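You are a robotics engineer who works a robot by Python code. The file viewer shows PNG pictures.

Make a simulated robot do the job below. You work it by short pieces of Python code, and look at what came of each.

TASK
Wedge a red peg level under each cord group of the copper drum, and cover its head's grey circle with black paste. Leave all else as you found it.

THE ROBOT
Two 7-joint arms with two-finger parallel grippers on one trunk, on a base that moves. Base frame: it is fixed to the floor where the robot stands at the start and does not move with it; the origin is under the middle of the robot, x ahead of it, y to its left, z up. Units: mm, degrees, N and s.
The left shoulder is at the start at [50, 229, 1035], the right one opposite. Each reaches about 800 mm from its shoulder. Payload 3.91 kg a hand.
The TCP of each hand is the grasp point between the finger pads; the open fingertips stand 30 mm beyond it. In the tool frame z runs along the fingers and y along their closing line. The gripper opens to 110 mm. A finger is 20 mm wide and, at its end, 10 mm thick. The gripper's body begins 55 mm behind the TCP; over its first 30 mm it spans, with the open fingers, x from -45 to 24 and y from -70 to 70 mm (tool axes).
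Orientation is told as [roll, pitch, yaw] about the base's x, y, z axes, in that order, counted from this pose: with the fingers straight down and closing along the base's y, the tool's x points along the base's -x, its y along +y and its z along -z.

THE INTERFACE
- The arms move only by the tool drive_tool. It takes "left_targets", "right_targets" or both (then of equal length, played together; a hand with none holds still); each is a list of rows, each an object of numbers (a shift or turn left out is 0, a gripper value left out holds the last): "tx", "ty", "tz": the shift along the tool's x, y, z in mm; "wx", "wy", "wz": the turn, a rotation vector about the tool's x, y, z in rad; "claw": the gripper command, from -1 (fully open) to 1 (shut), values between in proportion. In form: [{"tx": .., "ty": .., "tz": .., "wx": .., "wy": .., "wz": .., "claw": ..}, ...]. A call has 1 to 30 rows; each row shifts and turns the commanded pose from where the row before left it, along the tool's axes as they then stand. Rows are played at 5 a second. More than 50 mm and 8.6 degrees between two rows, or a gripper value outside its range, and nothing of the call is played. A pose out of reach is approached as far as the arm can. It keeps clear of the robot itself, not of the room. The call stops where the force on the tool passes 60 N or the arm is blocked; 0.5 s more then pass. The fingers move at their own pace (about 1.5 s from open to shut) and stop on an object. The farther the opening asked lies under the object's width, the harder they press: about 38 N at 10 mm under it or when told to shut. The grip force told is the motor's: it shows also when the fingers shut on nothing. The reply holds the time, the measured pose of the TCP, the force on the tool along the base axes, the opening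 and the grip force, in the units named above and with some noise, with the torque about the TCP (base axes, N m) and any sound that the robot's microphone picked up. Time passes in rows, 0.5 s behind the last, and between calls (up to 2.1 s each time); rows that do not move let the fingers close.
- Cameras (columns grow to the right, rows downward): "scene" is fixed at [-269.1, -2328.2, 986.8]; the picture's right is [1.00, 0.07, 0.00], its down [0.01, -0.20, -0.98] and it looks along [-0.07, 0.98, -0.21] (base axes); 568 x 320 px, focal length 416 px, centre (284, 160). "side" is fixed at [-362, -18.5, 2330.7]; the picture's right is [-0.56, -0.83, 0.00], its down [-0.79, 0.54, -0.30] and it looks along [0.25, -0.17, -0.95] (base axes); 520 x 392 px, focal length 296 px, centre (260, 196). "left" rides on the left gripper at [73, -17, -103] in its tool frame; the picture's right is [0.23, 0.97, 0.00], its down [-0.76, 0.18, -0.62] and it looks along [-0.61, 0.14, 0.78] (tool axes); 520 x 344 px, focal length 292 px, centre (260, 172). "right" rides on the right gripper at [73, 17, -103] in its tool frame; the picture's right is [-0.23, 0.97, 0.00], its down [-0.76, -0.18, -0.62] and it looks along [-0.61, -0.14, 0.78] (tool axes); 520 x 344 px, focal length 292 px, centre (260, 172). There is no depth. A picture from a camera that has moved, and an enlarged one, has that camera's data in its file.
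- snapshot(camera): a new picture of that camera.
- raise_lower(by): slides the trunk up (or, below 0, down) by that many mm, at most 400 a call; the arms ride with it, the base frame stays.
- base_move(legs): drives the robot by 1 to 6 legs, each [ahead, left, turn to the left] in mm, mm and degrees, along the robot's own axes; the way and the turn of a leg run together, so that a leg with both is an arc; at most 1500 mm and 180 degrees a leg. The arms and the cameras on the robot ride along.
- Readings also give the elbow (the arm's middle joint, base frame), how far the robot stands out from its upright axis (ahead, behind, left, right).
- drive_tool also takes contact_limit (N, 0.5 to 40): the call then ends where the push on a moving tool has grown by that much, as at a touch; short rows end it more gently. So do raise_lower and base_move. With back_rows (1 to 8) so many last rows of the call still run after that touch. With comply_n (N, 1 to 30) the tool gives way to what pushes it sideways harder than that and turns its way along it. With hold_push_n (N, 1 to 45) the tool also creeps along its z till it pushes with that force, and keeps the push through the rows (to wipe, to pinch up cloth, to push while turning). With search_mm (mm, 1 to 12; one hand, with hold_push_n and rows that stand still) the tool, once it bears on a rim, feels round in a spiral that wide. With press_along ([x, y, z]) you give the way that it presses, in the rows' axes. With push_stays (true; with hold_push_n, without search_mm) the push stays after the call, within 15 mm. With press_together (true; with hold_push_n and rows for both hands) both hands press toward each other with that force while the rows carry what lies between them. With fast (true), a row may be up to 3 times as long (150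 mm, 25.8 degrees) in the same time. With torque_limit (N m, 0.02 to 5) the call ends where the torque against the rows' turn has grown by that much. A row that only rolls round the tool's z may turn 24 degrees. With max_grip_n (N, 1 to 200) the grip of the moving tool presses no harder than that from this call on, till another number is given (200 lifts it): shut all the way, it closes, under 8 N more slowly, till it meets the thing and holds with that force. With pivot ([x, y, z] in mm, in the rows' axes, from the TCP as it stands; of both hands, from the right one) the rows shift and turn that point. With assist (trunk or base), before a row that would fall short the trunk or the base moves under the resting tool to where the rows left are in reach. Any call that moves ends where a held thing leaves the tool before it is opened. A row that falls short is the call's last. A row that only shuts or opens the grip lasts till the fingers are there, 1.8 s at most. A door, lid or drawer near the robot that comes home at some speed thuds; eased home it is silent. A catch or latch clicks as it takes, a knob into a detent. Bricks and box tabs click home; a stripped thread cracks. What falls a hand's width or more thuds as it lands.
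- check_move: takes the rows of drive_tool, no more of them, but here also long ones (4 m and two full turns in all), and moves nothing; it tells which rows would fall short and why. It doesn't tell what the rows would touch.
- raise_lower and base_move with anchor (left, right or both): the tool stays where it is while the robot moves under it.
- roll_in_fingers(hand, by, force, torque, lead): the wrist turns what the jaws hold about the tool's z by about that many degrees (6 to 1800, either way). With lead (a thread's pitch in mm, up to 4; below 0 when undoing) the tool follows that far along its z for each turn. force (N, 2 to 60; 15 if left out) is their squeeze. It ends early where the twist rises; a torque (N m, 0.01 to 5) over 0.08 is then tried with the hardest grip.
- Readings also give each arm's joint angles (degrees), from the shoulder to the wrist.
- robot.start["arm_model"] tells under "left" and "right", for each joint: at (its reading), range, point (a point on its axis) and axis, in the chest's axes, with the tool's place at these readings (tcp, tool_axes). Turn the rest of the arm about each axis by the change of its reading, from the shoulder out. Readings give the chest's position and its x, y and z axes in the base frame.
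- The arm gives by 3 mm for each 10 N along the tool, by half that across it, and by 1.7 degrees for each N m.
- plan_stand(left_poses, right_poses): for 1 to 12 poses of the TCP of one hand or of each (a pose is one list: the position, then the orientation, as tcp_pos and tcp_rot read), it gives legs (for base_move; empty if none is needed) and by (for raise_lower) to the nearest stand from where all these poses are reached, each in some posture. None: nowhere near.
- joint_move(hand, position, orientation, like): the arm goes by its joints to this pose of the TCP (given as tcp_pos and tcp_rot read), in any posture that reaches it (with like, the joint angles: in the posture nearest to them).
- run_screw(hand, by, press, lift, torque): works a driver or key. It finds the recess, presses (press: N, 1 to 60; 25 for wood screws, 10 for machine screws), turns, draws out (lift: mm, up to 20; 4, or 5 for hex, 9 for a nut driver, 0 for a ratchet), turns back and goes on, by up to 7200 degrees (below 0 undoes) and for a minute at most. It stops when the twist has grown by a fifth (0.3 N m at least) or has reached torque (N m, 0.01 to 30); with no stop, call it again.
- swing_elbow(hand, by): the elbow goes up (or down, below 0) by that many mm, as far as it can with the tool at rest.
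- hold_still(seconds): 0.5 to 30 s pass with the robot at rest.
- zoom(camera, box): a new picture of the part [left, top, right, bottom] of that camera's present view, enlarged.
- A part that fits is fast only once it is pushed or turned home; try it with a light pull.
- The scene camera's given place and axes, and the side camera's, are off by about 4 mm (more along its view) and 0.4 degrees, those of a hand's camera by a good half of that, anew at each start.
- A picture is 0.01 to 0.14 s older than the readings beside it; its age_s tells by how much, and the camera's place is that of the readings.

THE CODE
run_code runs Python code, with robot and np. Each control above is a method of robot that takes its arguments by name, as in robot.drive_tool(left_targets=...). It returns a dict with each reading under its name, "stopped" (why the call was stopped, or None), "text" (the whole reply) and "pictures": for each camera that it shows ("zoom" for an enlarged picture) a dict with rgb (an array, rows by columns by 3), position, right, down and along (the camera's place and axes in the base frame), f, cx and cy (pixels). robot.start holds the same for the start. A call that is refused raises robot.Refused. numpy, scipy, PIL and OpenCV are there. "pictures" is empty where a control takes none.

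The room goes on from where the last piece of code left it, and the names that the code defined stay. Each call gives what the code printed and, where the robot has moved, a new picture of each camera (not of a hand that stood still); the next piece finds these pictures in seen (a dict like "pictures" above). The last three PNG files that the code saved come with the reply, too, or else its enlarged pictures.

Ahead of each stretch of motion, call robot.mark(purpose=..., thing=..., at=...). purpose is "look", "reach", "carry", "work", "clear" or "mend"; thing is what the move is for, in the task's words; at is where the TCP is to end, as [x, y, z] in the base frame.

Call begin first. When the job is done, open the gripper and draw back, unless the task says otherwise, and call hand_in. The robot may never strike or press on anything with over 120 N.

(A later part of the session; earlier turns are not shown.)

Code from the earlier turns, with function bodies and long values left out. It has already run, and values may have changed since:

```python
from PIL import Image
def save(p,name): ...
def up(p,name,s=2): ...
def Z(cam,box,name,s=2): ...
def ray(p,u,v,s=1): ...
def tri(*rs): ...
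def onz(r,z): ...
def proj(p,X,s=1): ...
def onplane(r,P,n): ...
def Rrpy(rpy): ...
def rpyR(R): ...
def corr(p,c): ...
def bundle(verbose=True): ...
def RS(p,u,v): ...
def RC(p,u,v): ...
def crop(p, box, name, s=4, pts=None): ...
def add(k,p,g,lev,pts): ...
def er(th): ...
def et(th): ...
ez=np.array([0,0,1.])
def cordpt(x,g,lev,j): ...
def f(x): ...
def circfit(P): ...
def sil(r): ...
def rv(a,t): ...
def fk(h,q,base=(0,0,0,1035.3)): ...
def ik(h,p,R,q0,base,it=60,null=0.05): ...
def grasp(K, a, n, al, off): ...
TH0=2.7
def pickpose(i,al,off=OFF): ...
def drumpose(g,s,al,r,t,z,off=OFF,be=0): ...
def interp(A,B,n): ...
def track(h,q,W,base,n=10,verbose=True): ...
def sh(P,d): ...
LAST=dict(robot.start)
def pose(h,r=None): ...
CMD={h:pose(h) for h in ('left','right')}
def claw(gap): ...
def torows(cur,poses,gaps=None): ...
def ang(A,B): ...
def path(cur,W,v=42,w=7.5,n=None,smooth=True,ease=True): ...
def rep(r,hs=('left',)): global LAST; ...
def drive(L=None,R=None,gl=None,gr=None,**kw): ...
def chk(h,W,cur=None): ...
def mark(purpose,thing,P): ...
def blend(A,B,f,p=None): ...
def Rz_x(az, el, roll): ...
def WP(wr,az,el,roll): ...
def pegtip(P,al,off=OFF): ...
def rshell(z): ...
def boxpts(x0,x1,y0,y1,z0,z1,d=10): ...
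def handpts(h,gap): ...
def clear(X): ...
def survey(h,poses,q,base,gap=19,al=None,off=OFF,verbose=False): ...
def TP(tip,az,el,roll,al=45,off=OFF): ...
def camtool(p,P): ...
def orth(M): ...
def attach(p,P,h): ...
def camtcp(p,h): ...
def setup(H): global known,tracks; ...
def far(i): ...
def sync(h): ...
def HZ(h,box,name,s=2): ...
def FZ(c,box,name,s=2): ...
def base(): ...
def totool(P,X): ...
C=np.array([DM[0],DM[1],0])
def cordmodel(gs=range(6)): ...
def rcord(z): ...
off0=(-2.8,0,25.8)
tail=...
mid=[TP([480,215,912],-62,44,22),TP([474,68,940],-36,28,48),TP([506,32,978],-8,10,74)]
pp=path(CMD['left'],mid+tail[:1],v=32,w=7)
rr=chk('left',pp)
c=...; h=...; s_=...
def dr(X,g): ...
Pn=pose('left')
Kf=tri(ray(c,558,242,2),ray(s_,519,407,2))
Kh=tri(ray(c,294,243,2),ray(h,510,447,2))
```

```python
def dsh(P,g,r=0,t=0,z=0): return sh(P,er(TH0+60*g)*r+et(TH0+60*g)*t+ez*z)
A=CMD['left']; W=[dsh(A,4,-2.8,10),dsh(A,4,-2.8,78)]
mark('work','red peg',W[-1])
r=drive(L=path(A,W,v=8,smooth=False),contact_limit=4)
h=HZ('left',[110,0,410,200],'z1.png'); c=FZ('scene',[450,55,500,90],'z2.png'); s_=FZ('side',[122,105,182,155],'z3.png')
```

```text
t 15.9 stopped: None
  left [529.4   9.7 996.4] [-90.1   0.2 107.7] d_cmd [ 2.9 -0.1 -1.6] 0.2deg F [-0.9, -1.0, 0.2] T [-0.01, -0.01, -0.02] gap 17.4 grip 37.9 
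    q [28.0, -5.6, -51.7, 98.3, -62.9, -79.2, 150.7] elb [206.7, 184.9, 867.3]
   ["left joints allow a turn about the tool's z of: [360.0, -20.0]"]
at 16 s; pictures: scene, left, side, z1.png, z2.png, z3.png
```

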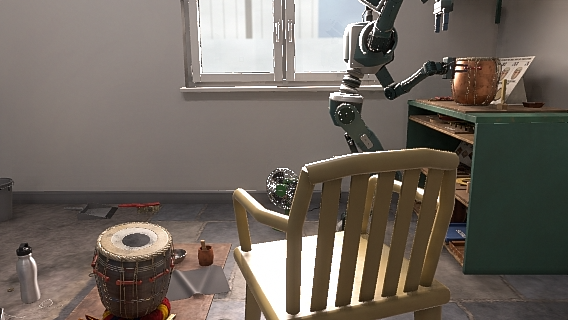

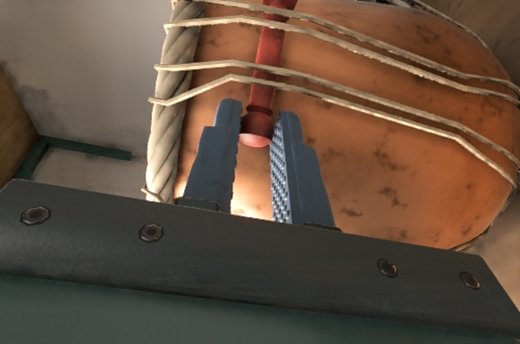

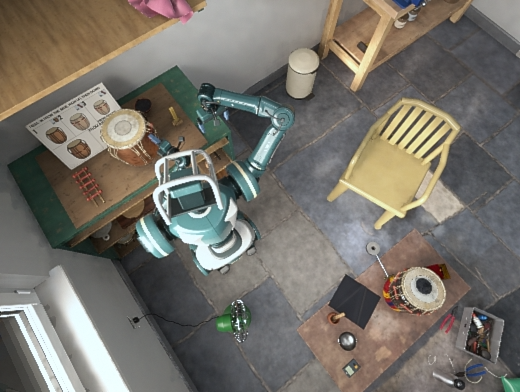

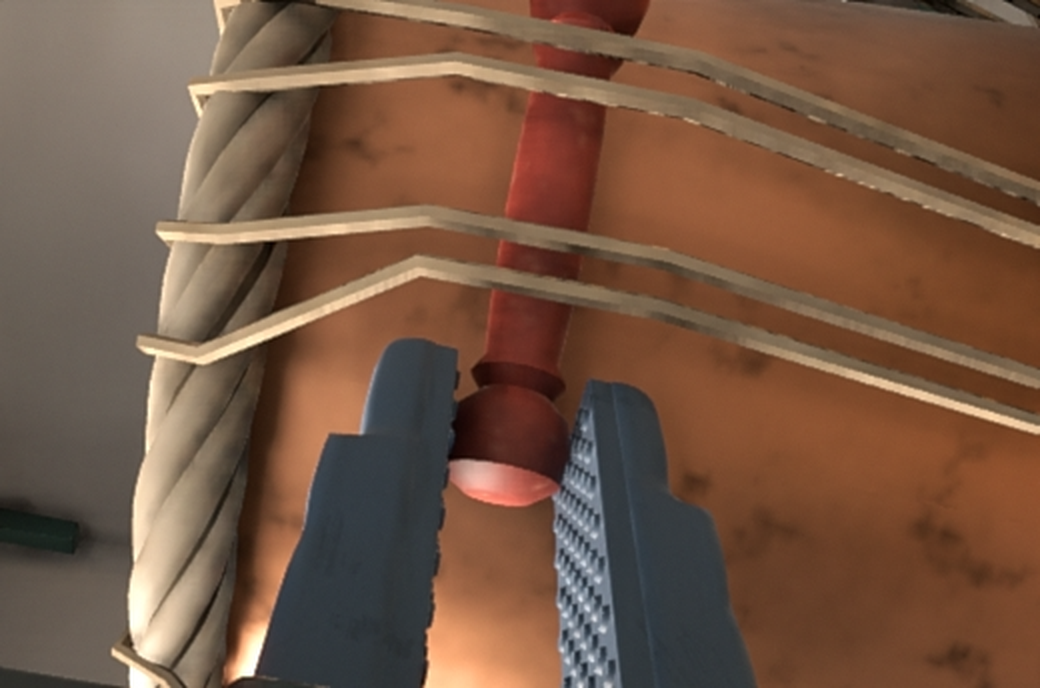

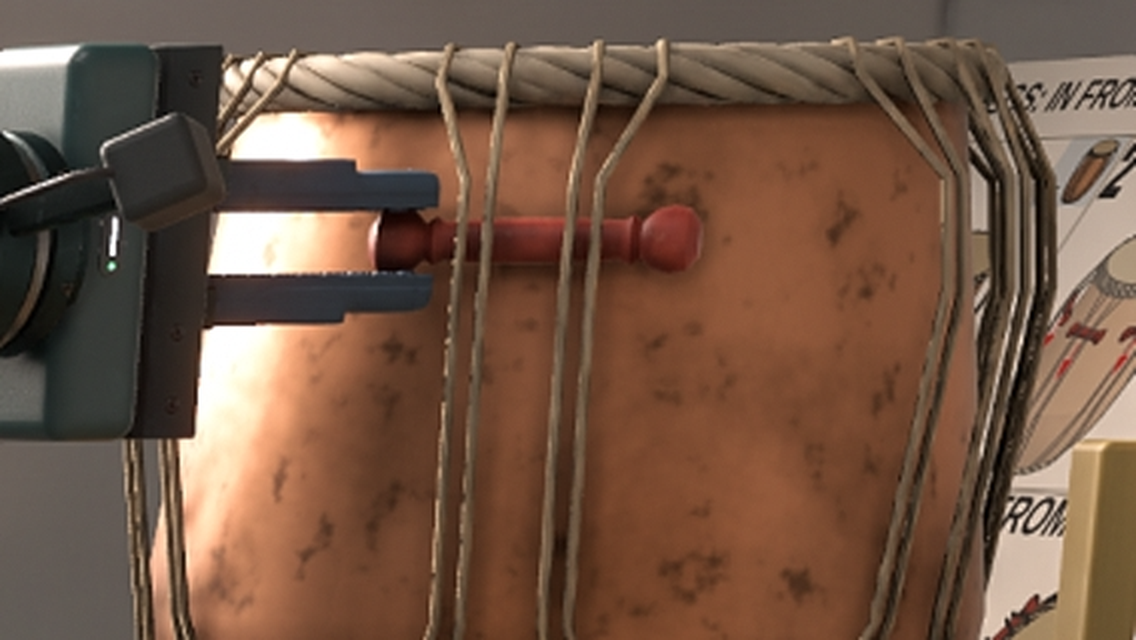

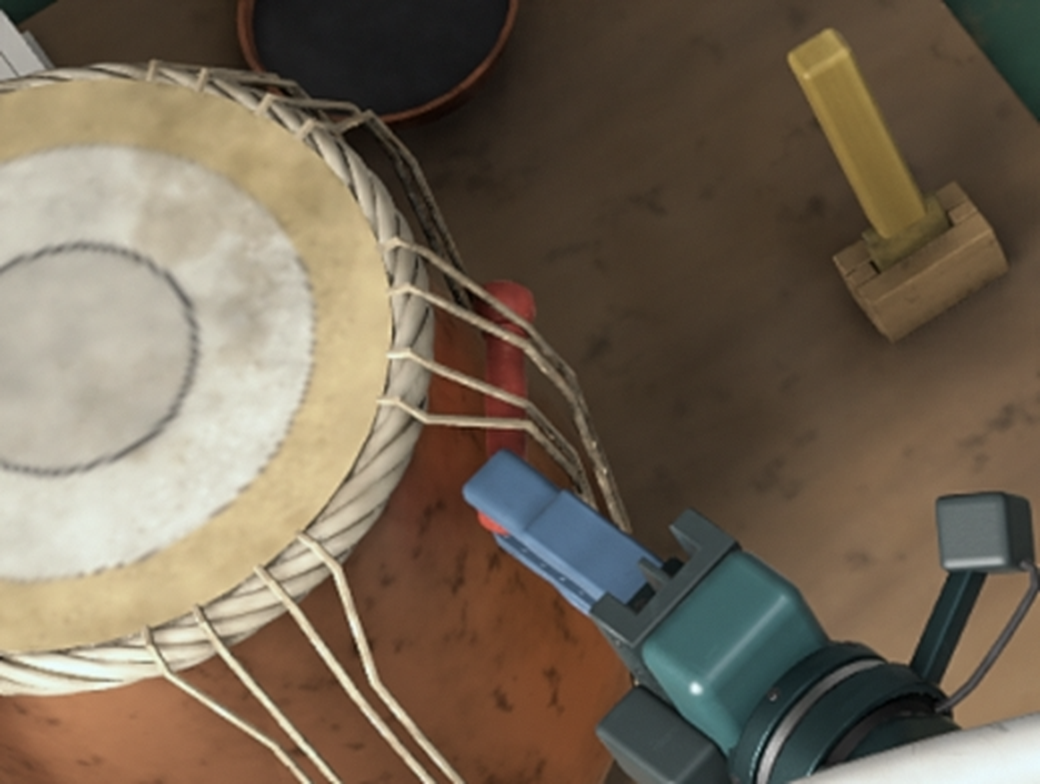

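```python
Pn=pose('left')
Kf=tri(ray(c,669,239,2),ray(s_,506,303,2)); print(Kf,dr(Kf[0],4),totool(Pn,Kf[0]))
print('shaft',dr(onz(ray(s_,505.5,440,2),Kf[0][2]),4))
print('camtcp-reading',camtcp(seen['left'],'left')[0]-Pn[0])
k=dr(Kf[0],4); r0,t0,z0=k[0],k[1]-36.6,k[2]
A=CMD['left']; A_in=A
W=[dsh(A,4,118.3-r0,-t0,940-z0),dsh(A,4,120-r0,-t0,918-z0)]
mark('work','red peg',W[-1])
r=drive(L=path(A,W,v=5,smooth=False),contact_limit=6)
h=HZ('left',[110,0,410,200],'z1.png'); c=FZ('scene',[450,65,500,100],'z2.png'); s_=FZ('side',[122,112,182,162],'z3.png')
```

```text
(array([616.1, -16.8, 998.4]), [1.138781172872605, 1.1387811728722905]) [117.9  37.  998.4] [51.6 -1.7 74.6]
shaft [116.5 -12.4 998.4]
camtcp-reading [-1.1 -1.   1.8]
t 19.7 stopped: stopped in row 16 (left hand): the force on the tool changed by as much as was asked; the commanded pose now lies on the row's line, as far along as the tool got
  left [527.7   9.1 932.9] [-90.6   0.4 107.5] d_cmd [ 2.5  1.  15.3] 0.7deg F [-1.9, -2.7, 0.6] T [-0.01, -0.06, 0.03] gap 17.4 grip 37.9 
    q [24.2, -3.0, -54.4, 91.8, -67.5, -76.3, 162.3] elb [188.2, 195.8, 859.5]
   ["left joints allow a turn about the tool's z of: [360.0, -10.0]", "stopped in row 16 (left hand): the force on the tool changed by as much as was asked; the commanded pose now lies on the row's line, as far along as the tool got"]
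at 20 s; pictures: scene, left, side, z1.png, z2.png, z3.png
```

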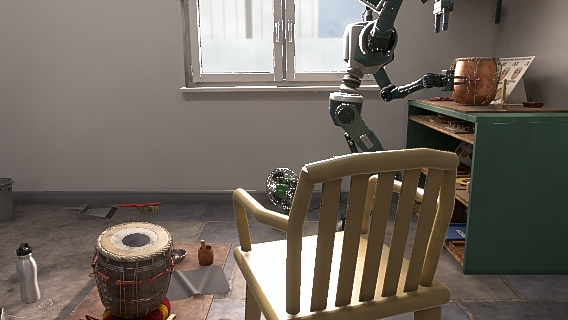

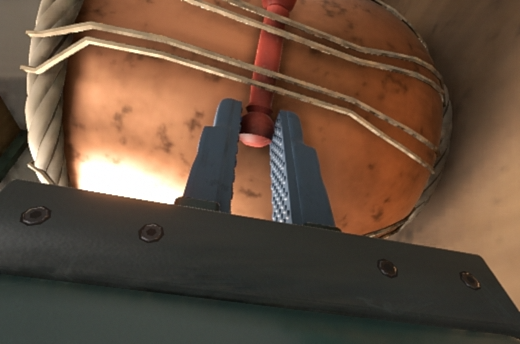

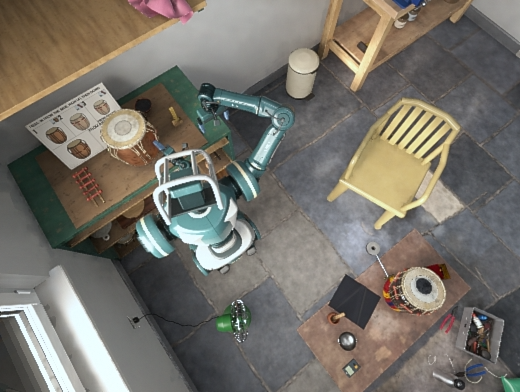

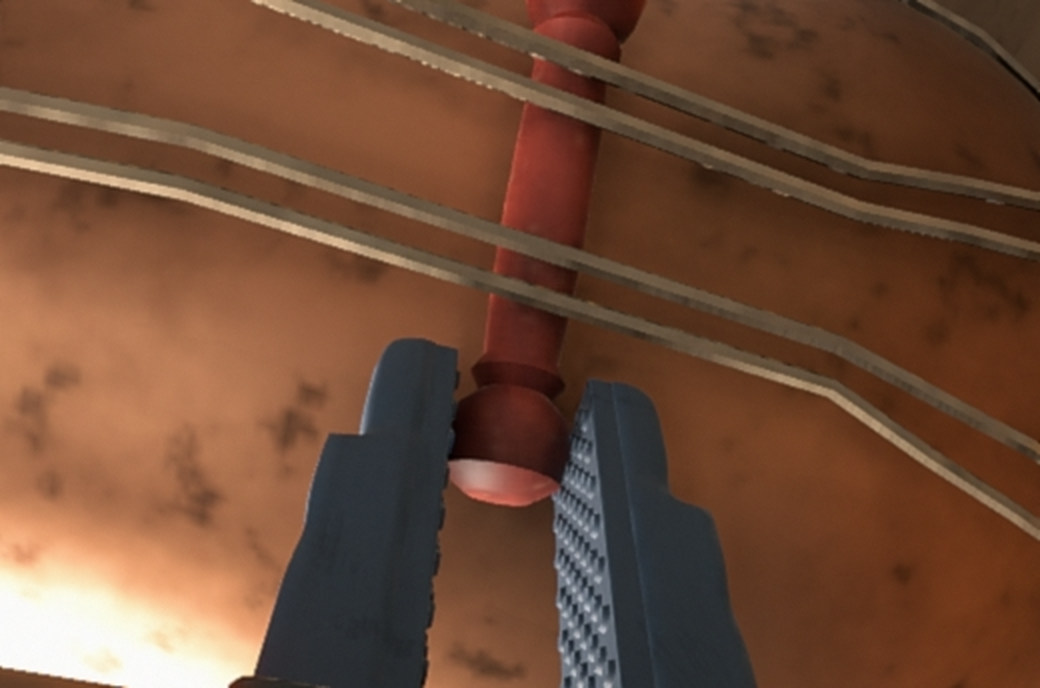

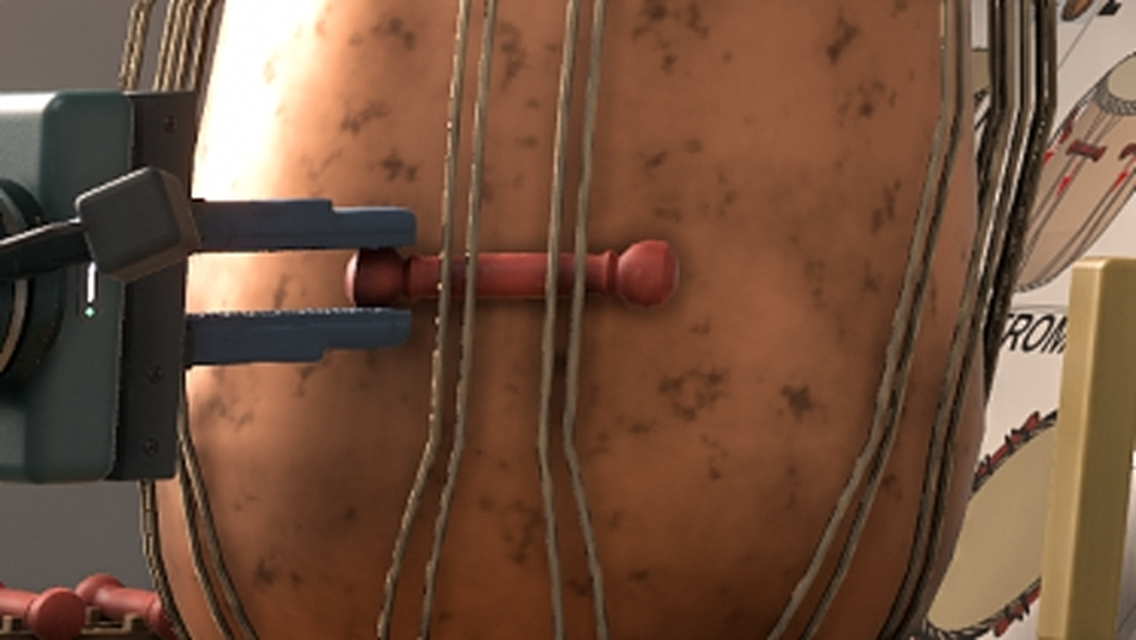

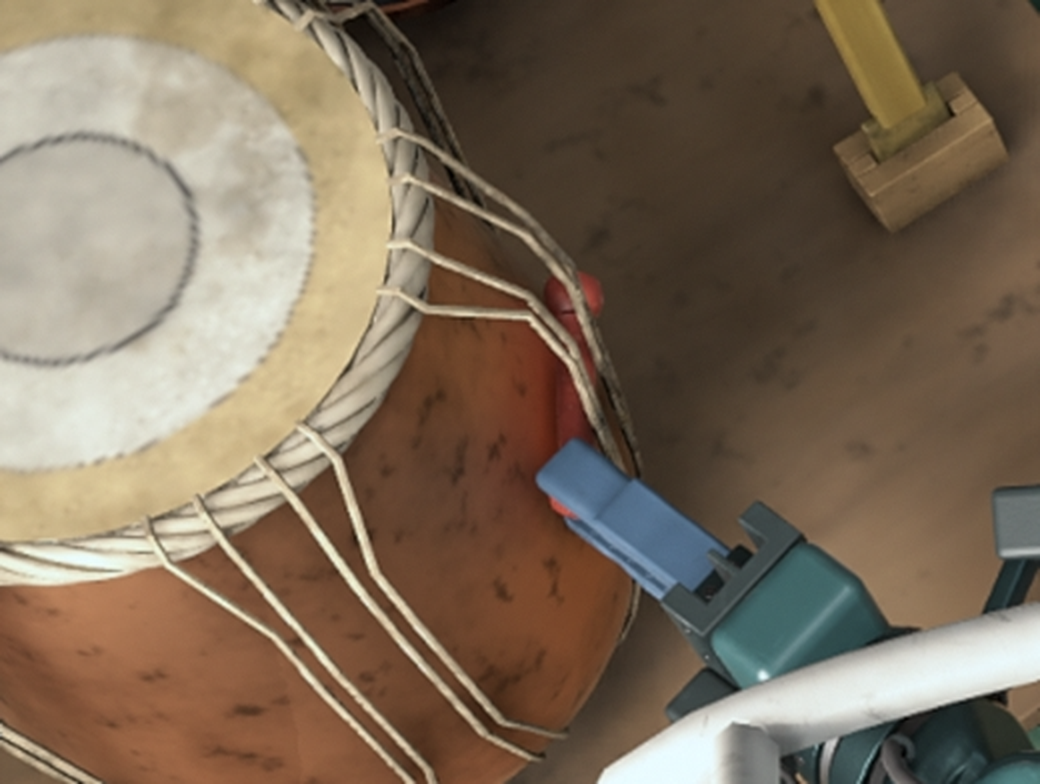

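```python
def fr(h,g):
    F=np.array(LAST[h+'_wrist_force']);T=np.array(LAST[h+'_wrist_torque']); B=np.stack([er(TH0+60*g),et(TH0+60*g),ez]); print('  F r,t,z',B@F,' T r,t,z',np.round(B@T,2).tolist())
CMD['left']=(CMD['left'][0],A_in[1]); A=CMD['left']
W=[dsh(A,4,1.6,0,-8)]
r=drive(L=path(A,W,v=3,smooth=False,ease=False)+[W[-1]]*2,contact_limit=18); fr('left',4)
h=HZ('left',[110,0,410,200],'z1.png'); c=FZ('scene',[450,65,500,100],'z2.png'); s_=FZ('side',[122,112,182,162],'z3.png')
```

```text
t 20.9 stopped: None
  left [526.7   7.9 932.6] [-91.6   0.3 108. ] d_cmd [-0.3  0.2  7.7] 1.7deg F [0.3, -0.3, 11.3] T [-0.01, -0.51, 0.02] gap 17.4 grip 37.7 
    q [24.2, -3.3, -54.7, 90.5, -68.9, -76.4, 163.5] elb [186.4, 194.5, 856.0]
   ["left joints allow a turn about the tool's z of: [360.0, -10.0]"]
  F r,t,z [ 0.1  0.4 11.3]  T r,t,z [0.46, 0.23, 0.02]
at 21 s; pictures: scene, side, z1.png, z2.png, z3.png
```

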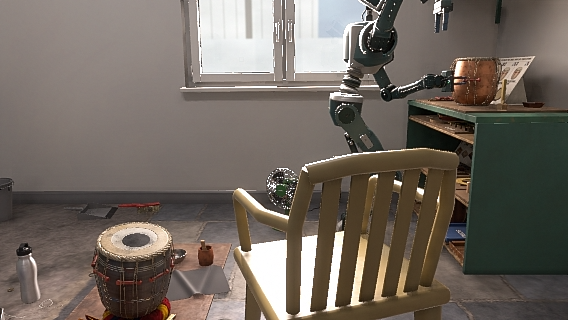

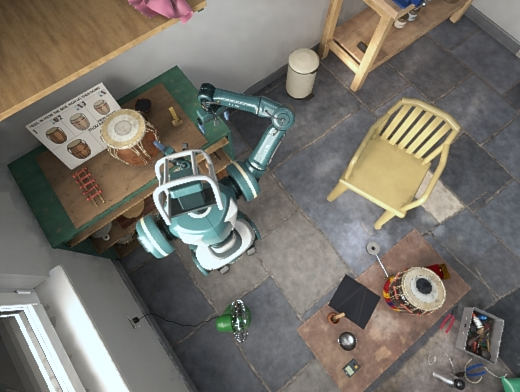

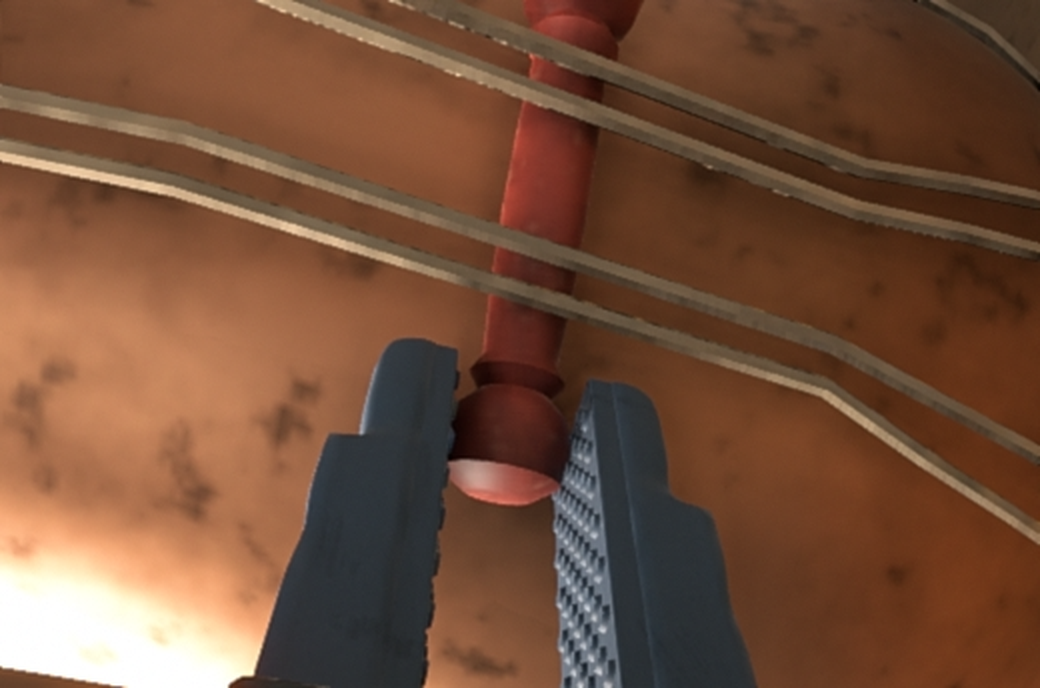

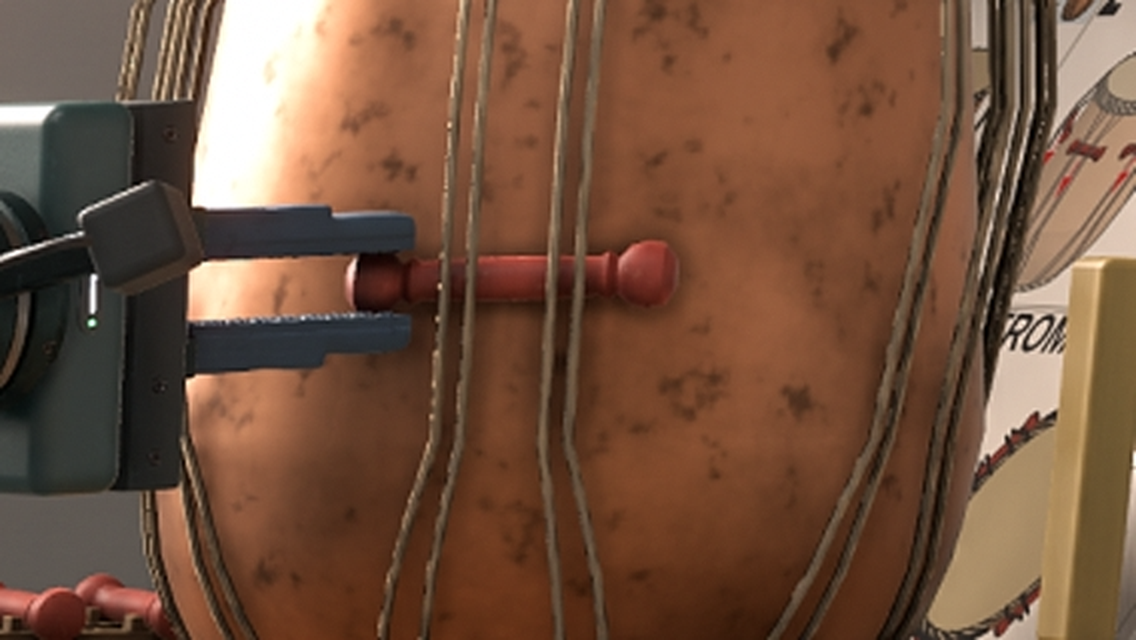

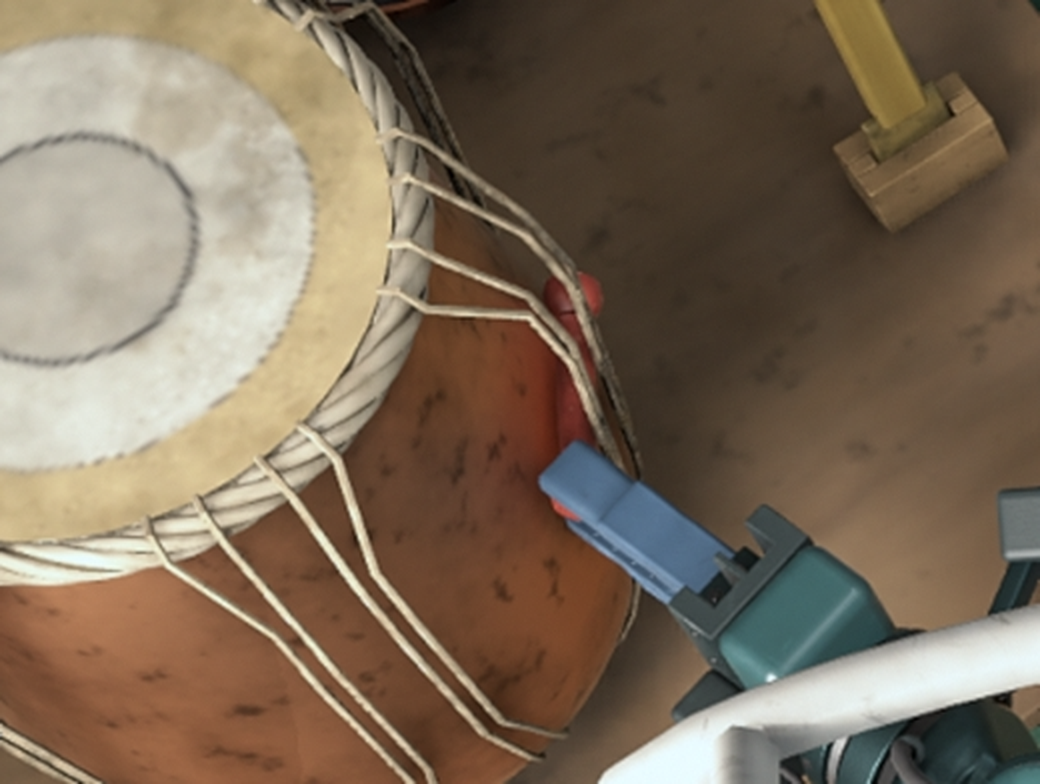

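```python
def pitch(P,deg):
    ax=np.cross(ez,P[1][:,2]); ax/=np.linalg.norm(ax); return (P[0],rv(ax,np.radians(deg))@P[1])
c_prev,s_prev,h_prev=c,s_,h
A=CMD['left']; W=[pitch(dsh(A,4,0.2,0,-4.5),2.8)]
print(W[0][1][:,2]*100)
r=drive(L=path(A,W,n=3,smooth=False,ease=False)+[W[-1]]*2,contact_limit=14); fr('left',4)
h=HZ('left',[110,0,410,200],'z1.png'); c=FZ('scene',[450,65,500,100],'z2.png'); s_=FZ('side',[122,112,182,162],'z3.png')
```

```text
[95.2 30.4 -4.9]
t 22.1 stopped: None
  left [526.6   7.9 932.1] [-89.6   1.  108. ] d_cmd [-0.3  0.4 11.7] 2.6deg F [0.2, 0.9, 17.0] T [-0.08, -0.73, 0.1] gap 17.5 grip 37.9 
    q [23.9, -3.8, -53.7, 91.3, -67.2, -76.4, 162.3] elb [185.6, 190.9, 858.4]
   ["left joints allow a turn about the tool's z of: [360.0, -10.0]"]
  F r,t,z [-0.9 -0.2 17. ]  T r,t,z [0.69, 0.26, 0.1]
at 22 s; pictures: scene, side, z1.png, z2.png, z3.png
```

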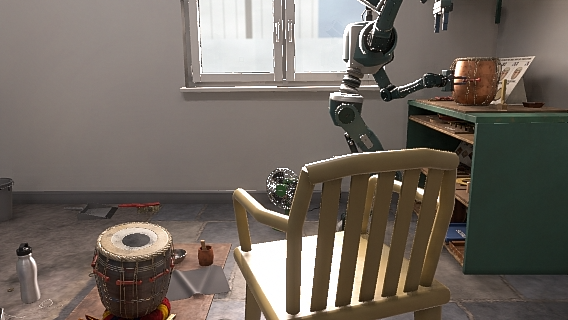

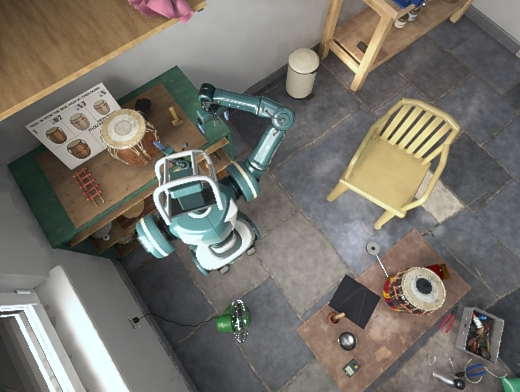

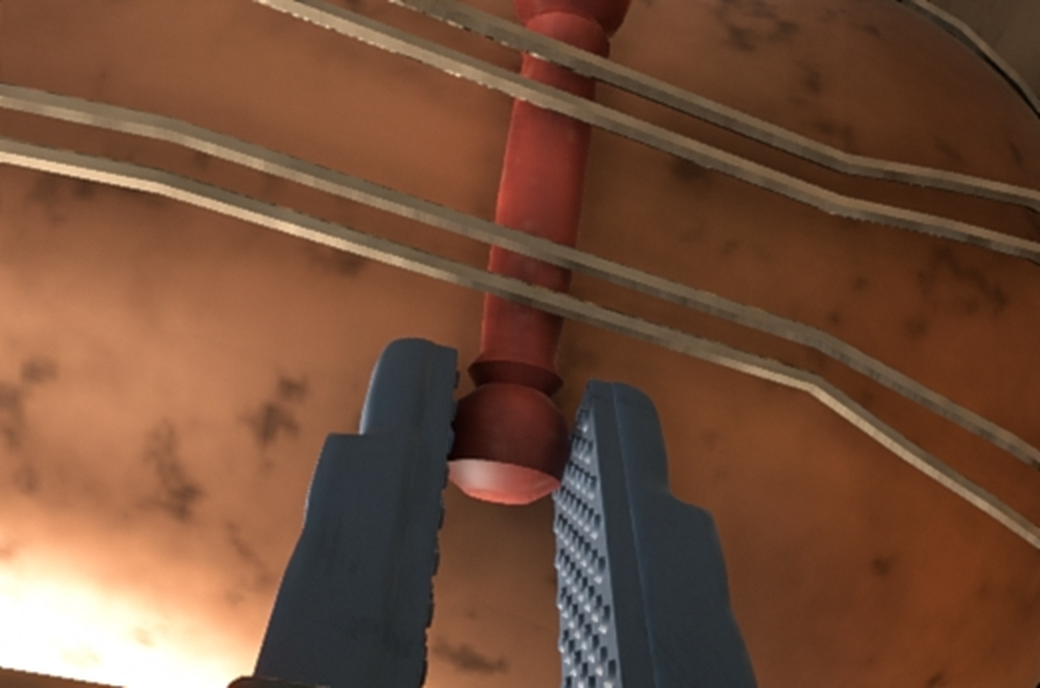

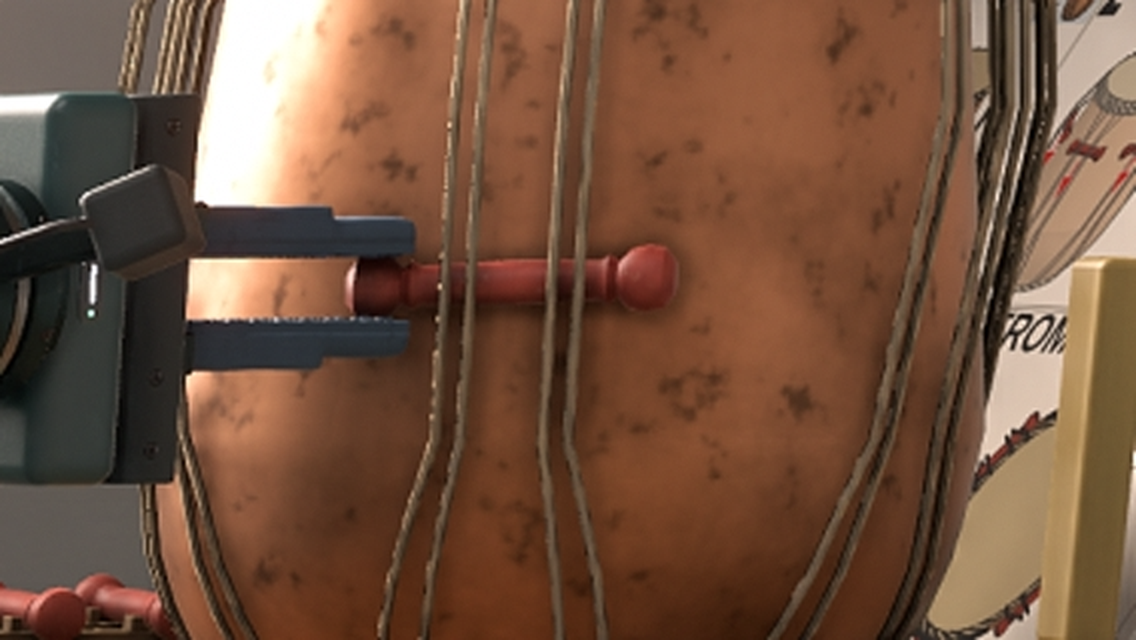

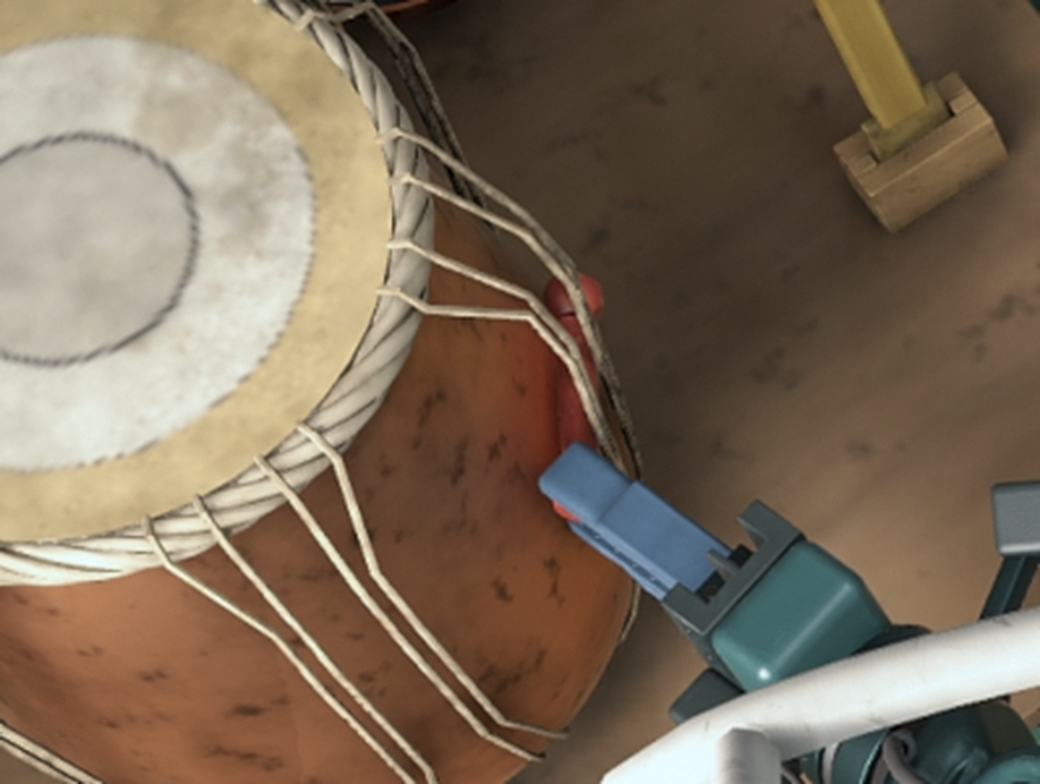

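```python
import cv2
def knobs_scene(c,g,uvs,r=119):
    out=[dr(onplane(ray(c,*uv,2),C+er(TH0+60*g)*r,er(TH0+60*g)),g) for uv in uvs]; print(out,'tilt %.1f'%np.degrees(np.arctan((out[1][2]-out[0][2])/(out[1][1]-out[0][1]))))
knobs_scene(c,4,[(376,287),(648,276)])
zz=FZ('side',[55,125,105,170],'z1.png')
# rectify the sheet
BL=np.array([767.3,490.5,793]);TL=np.array([915.3,495.1,1058]);TR=np.array([932.6,77.1,1058.3])
u=(TR-TL)/np.linalg.norm(TR-TL); v=(BL-TL)/np.linalg.norm(BL-TL)
a,b=np.meshgrid(np.arange(30,190,0.2),np.arange(160,305,0.2)); X=TL+a[...,None]*u+b[...,None]*v
uv=proj(zz,X.reshape(-1,3)).reshape(a.shape+(2,)).astype(np.float32)-0.5
Image.fromarray(cv2.remap(zz['rgb'],uv[...,0],uv[...,1],cv2.INTER_CUBIC)).save('z1.png')
A=CMD['left']; Bp=(dsh(A,4,0,0,11.5)[0],A_in[1])
mark('work','red peg',Bp)
r=drive(L=path(A,[Bp],n=3,smooth=False,ease=False)+[Bp]*3); fr('left',4)
c=FZ('scene',[450,65,500,100],'z2.png')
```

```text
[array([119. , -36.8, 931.7]), array([119. ,  36.1, 935.6])] tilt 3.1
t 23.3 stopped: None
  left [526.9   8.7 933.5] [-90.   -0.3 108.1] d_cmd [0.  1.2 1.6] 0.5deg F [-0.8, -0.4, -1.3] T [0.01, 0.12, 0.13] gap 17.4 grip 37.8 
    q [23.9, -3.6, -54.0, 91.6, -67.5, -76.6, 161.0] elb [188.2, 194.2, 856.0]
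   ["left joints allow a turn about the tool's z of: [360.0, -10.0]"]
  F r,t,z [ 0.7 -0.5 -1.3]  T r,t,z [-0.11, -0.05, 0.13]
at 23 s; pictures: scene, side, z1.png, z2.png
```

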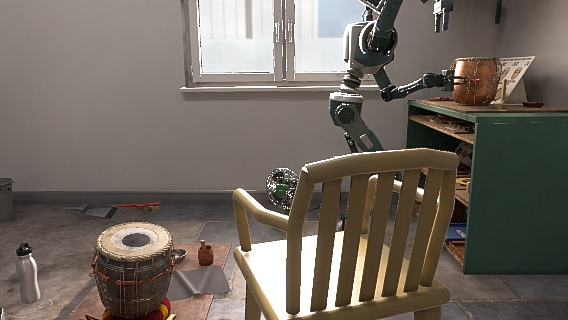

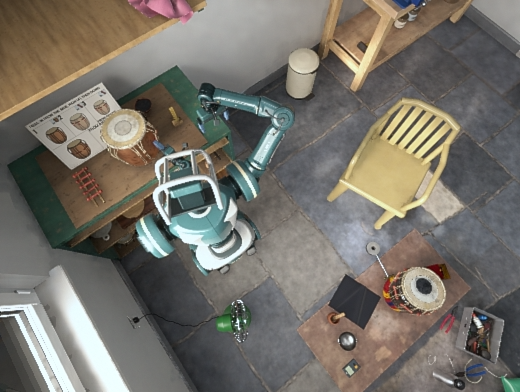

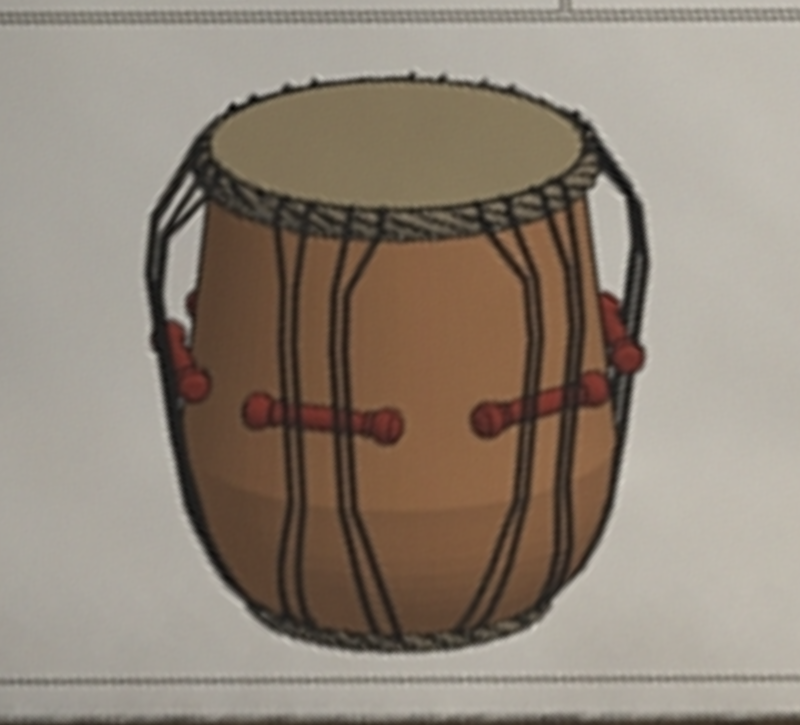

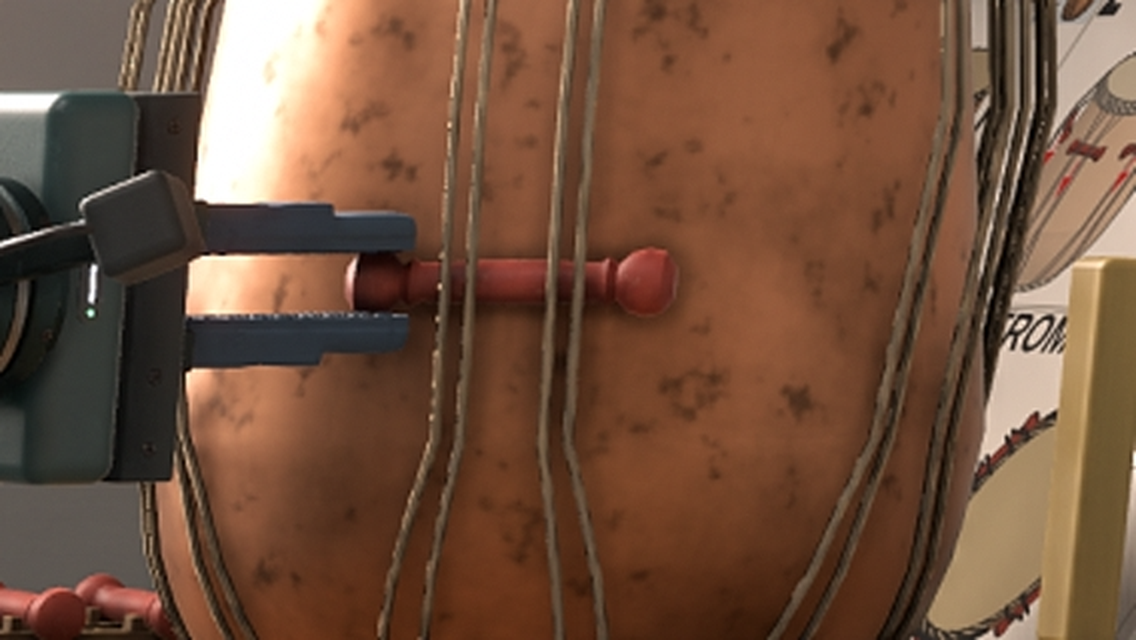

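```python
A=CMD['left']; Bp=dsh(A,4,0,0,1.6)
r=drive(L=[Bp]*4); fr('left',4)
c=FZ('scene',[450,65,500,100],'z2.png')
```

```text
t 24.2 stopped: None
  left [526.2   8.8 934.2] [-89.8  -0.4 107.7] d_cmd [-0.7  1.3  0.7] 0.4deg F [0.0, -0.6, -1.7] T [0.05, 0.11, -0.04] gap 17.4 grip 37.7 
    q [23.9, -3.5, -53.9, 91.9, -67.2, -76.4, 160.7] elb [184.1, 192.4, 858.1]
   ["left joints allow a turn about the tool's z of: [360.0, -10.0]"]
  F r,t,z [ 0.5  0.3 -1.7]  T r,t,z [-0.12, -0.01, -0.04]
at 24 s; pictures: scene, side, z2.png
```

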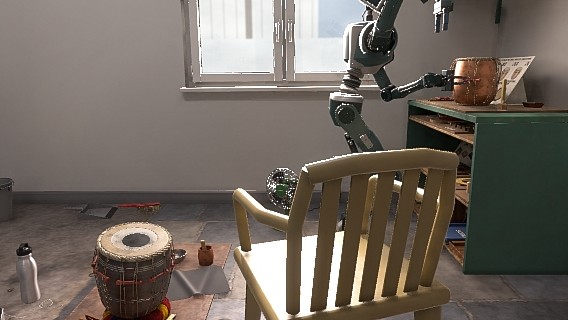

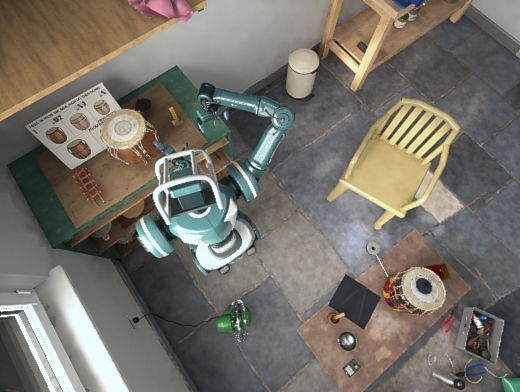

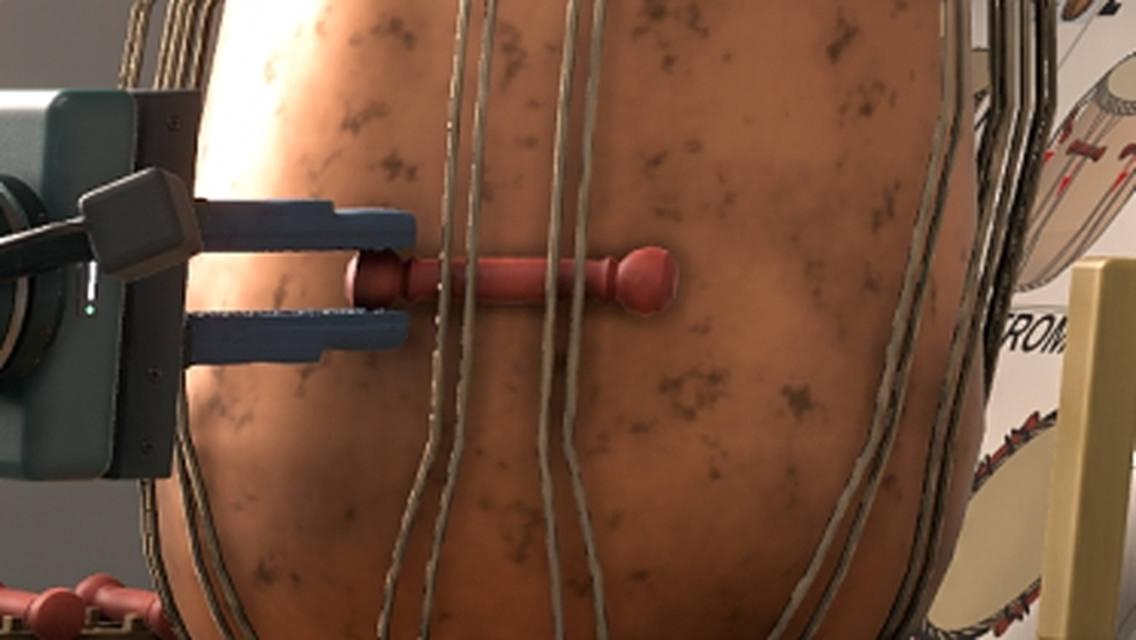

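```python
A=CMD['left']; Pp=pitch(dsh(A,4,0,0,-13),4.2)
r=drive(L=path(A,[Pp],n=4,smooth=False,ease=False)+[Pp]*2); fr('left',4)
c=FZ('scene',[450,65,500,100],'z1.png'); h=HZ('left',[110,0,410,200],'z3.png')
Bp=pitch(dsh(A,4,0,0,-3.8),0.3)
r=drive(L=path(Pp,[Bp],n=3,smooth=False,ease=False)+[Bp]*2); fr('left',4)
c=FZ('scene',[450,65,500,100],'z2.png')
```

```text
t 25.5 stopped: None
  left [526.5   8.7 933.9] [-88.3   1.  108. ] d_cmd [-0.4  1.2 13.4] 2.7deg F [0.2, 1.4, 16.7] T [-0.09, -0.76, 0.18] gap 17.6 grip 38.1 
    q [23.5, -4.5, -52.8, 92.0, -66.3, -76.4, 160.8] elb [184.7, 189.2, 856.1]
   ["left joints allow a turn about the tool's z of: [360.0, -10.0]"]
  F r,t,z [-1.3 -0.5 16.7]  T r,t,z [0.72, 0.27, 0.18]
t 26.6 stopped: None
  left [525.7   8.6 932.3] [-90.2   0.1 108.1] d_cmd [-1.2  1.1  2.6] 0.6deg F [1.7, 0.8, 2.2] T [-0.01, -0.17, 0.01] gap 17.3 grip 38.4 
    q [23.6, -3.9, -53.7, 91.3, -68.1, -76.3, 161.6] elb [187.1, 193.1, 859.0]
   ["left joints allow a turn about the tool's z of: [360.0, -10.0]"]
  F r,t,z [-1.5  1.1  2.2]  T r,t,z [0.16, 0.07, 0.01]
at 27 s; pictures: scene, side, z1.png, z3.png, z2.png
```

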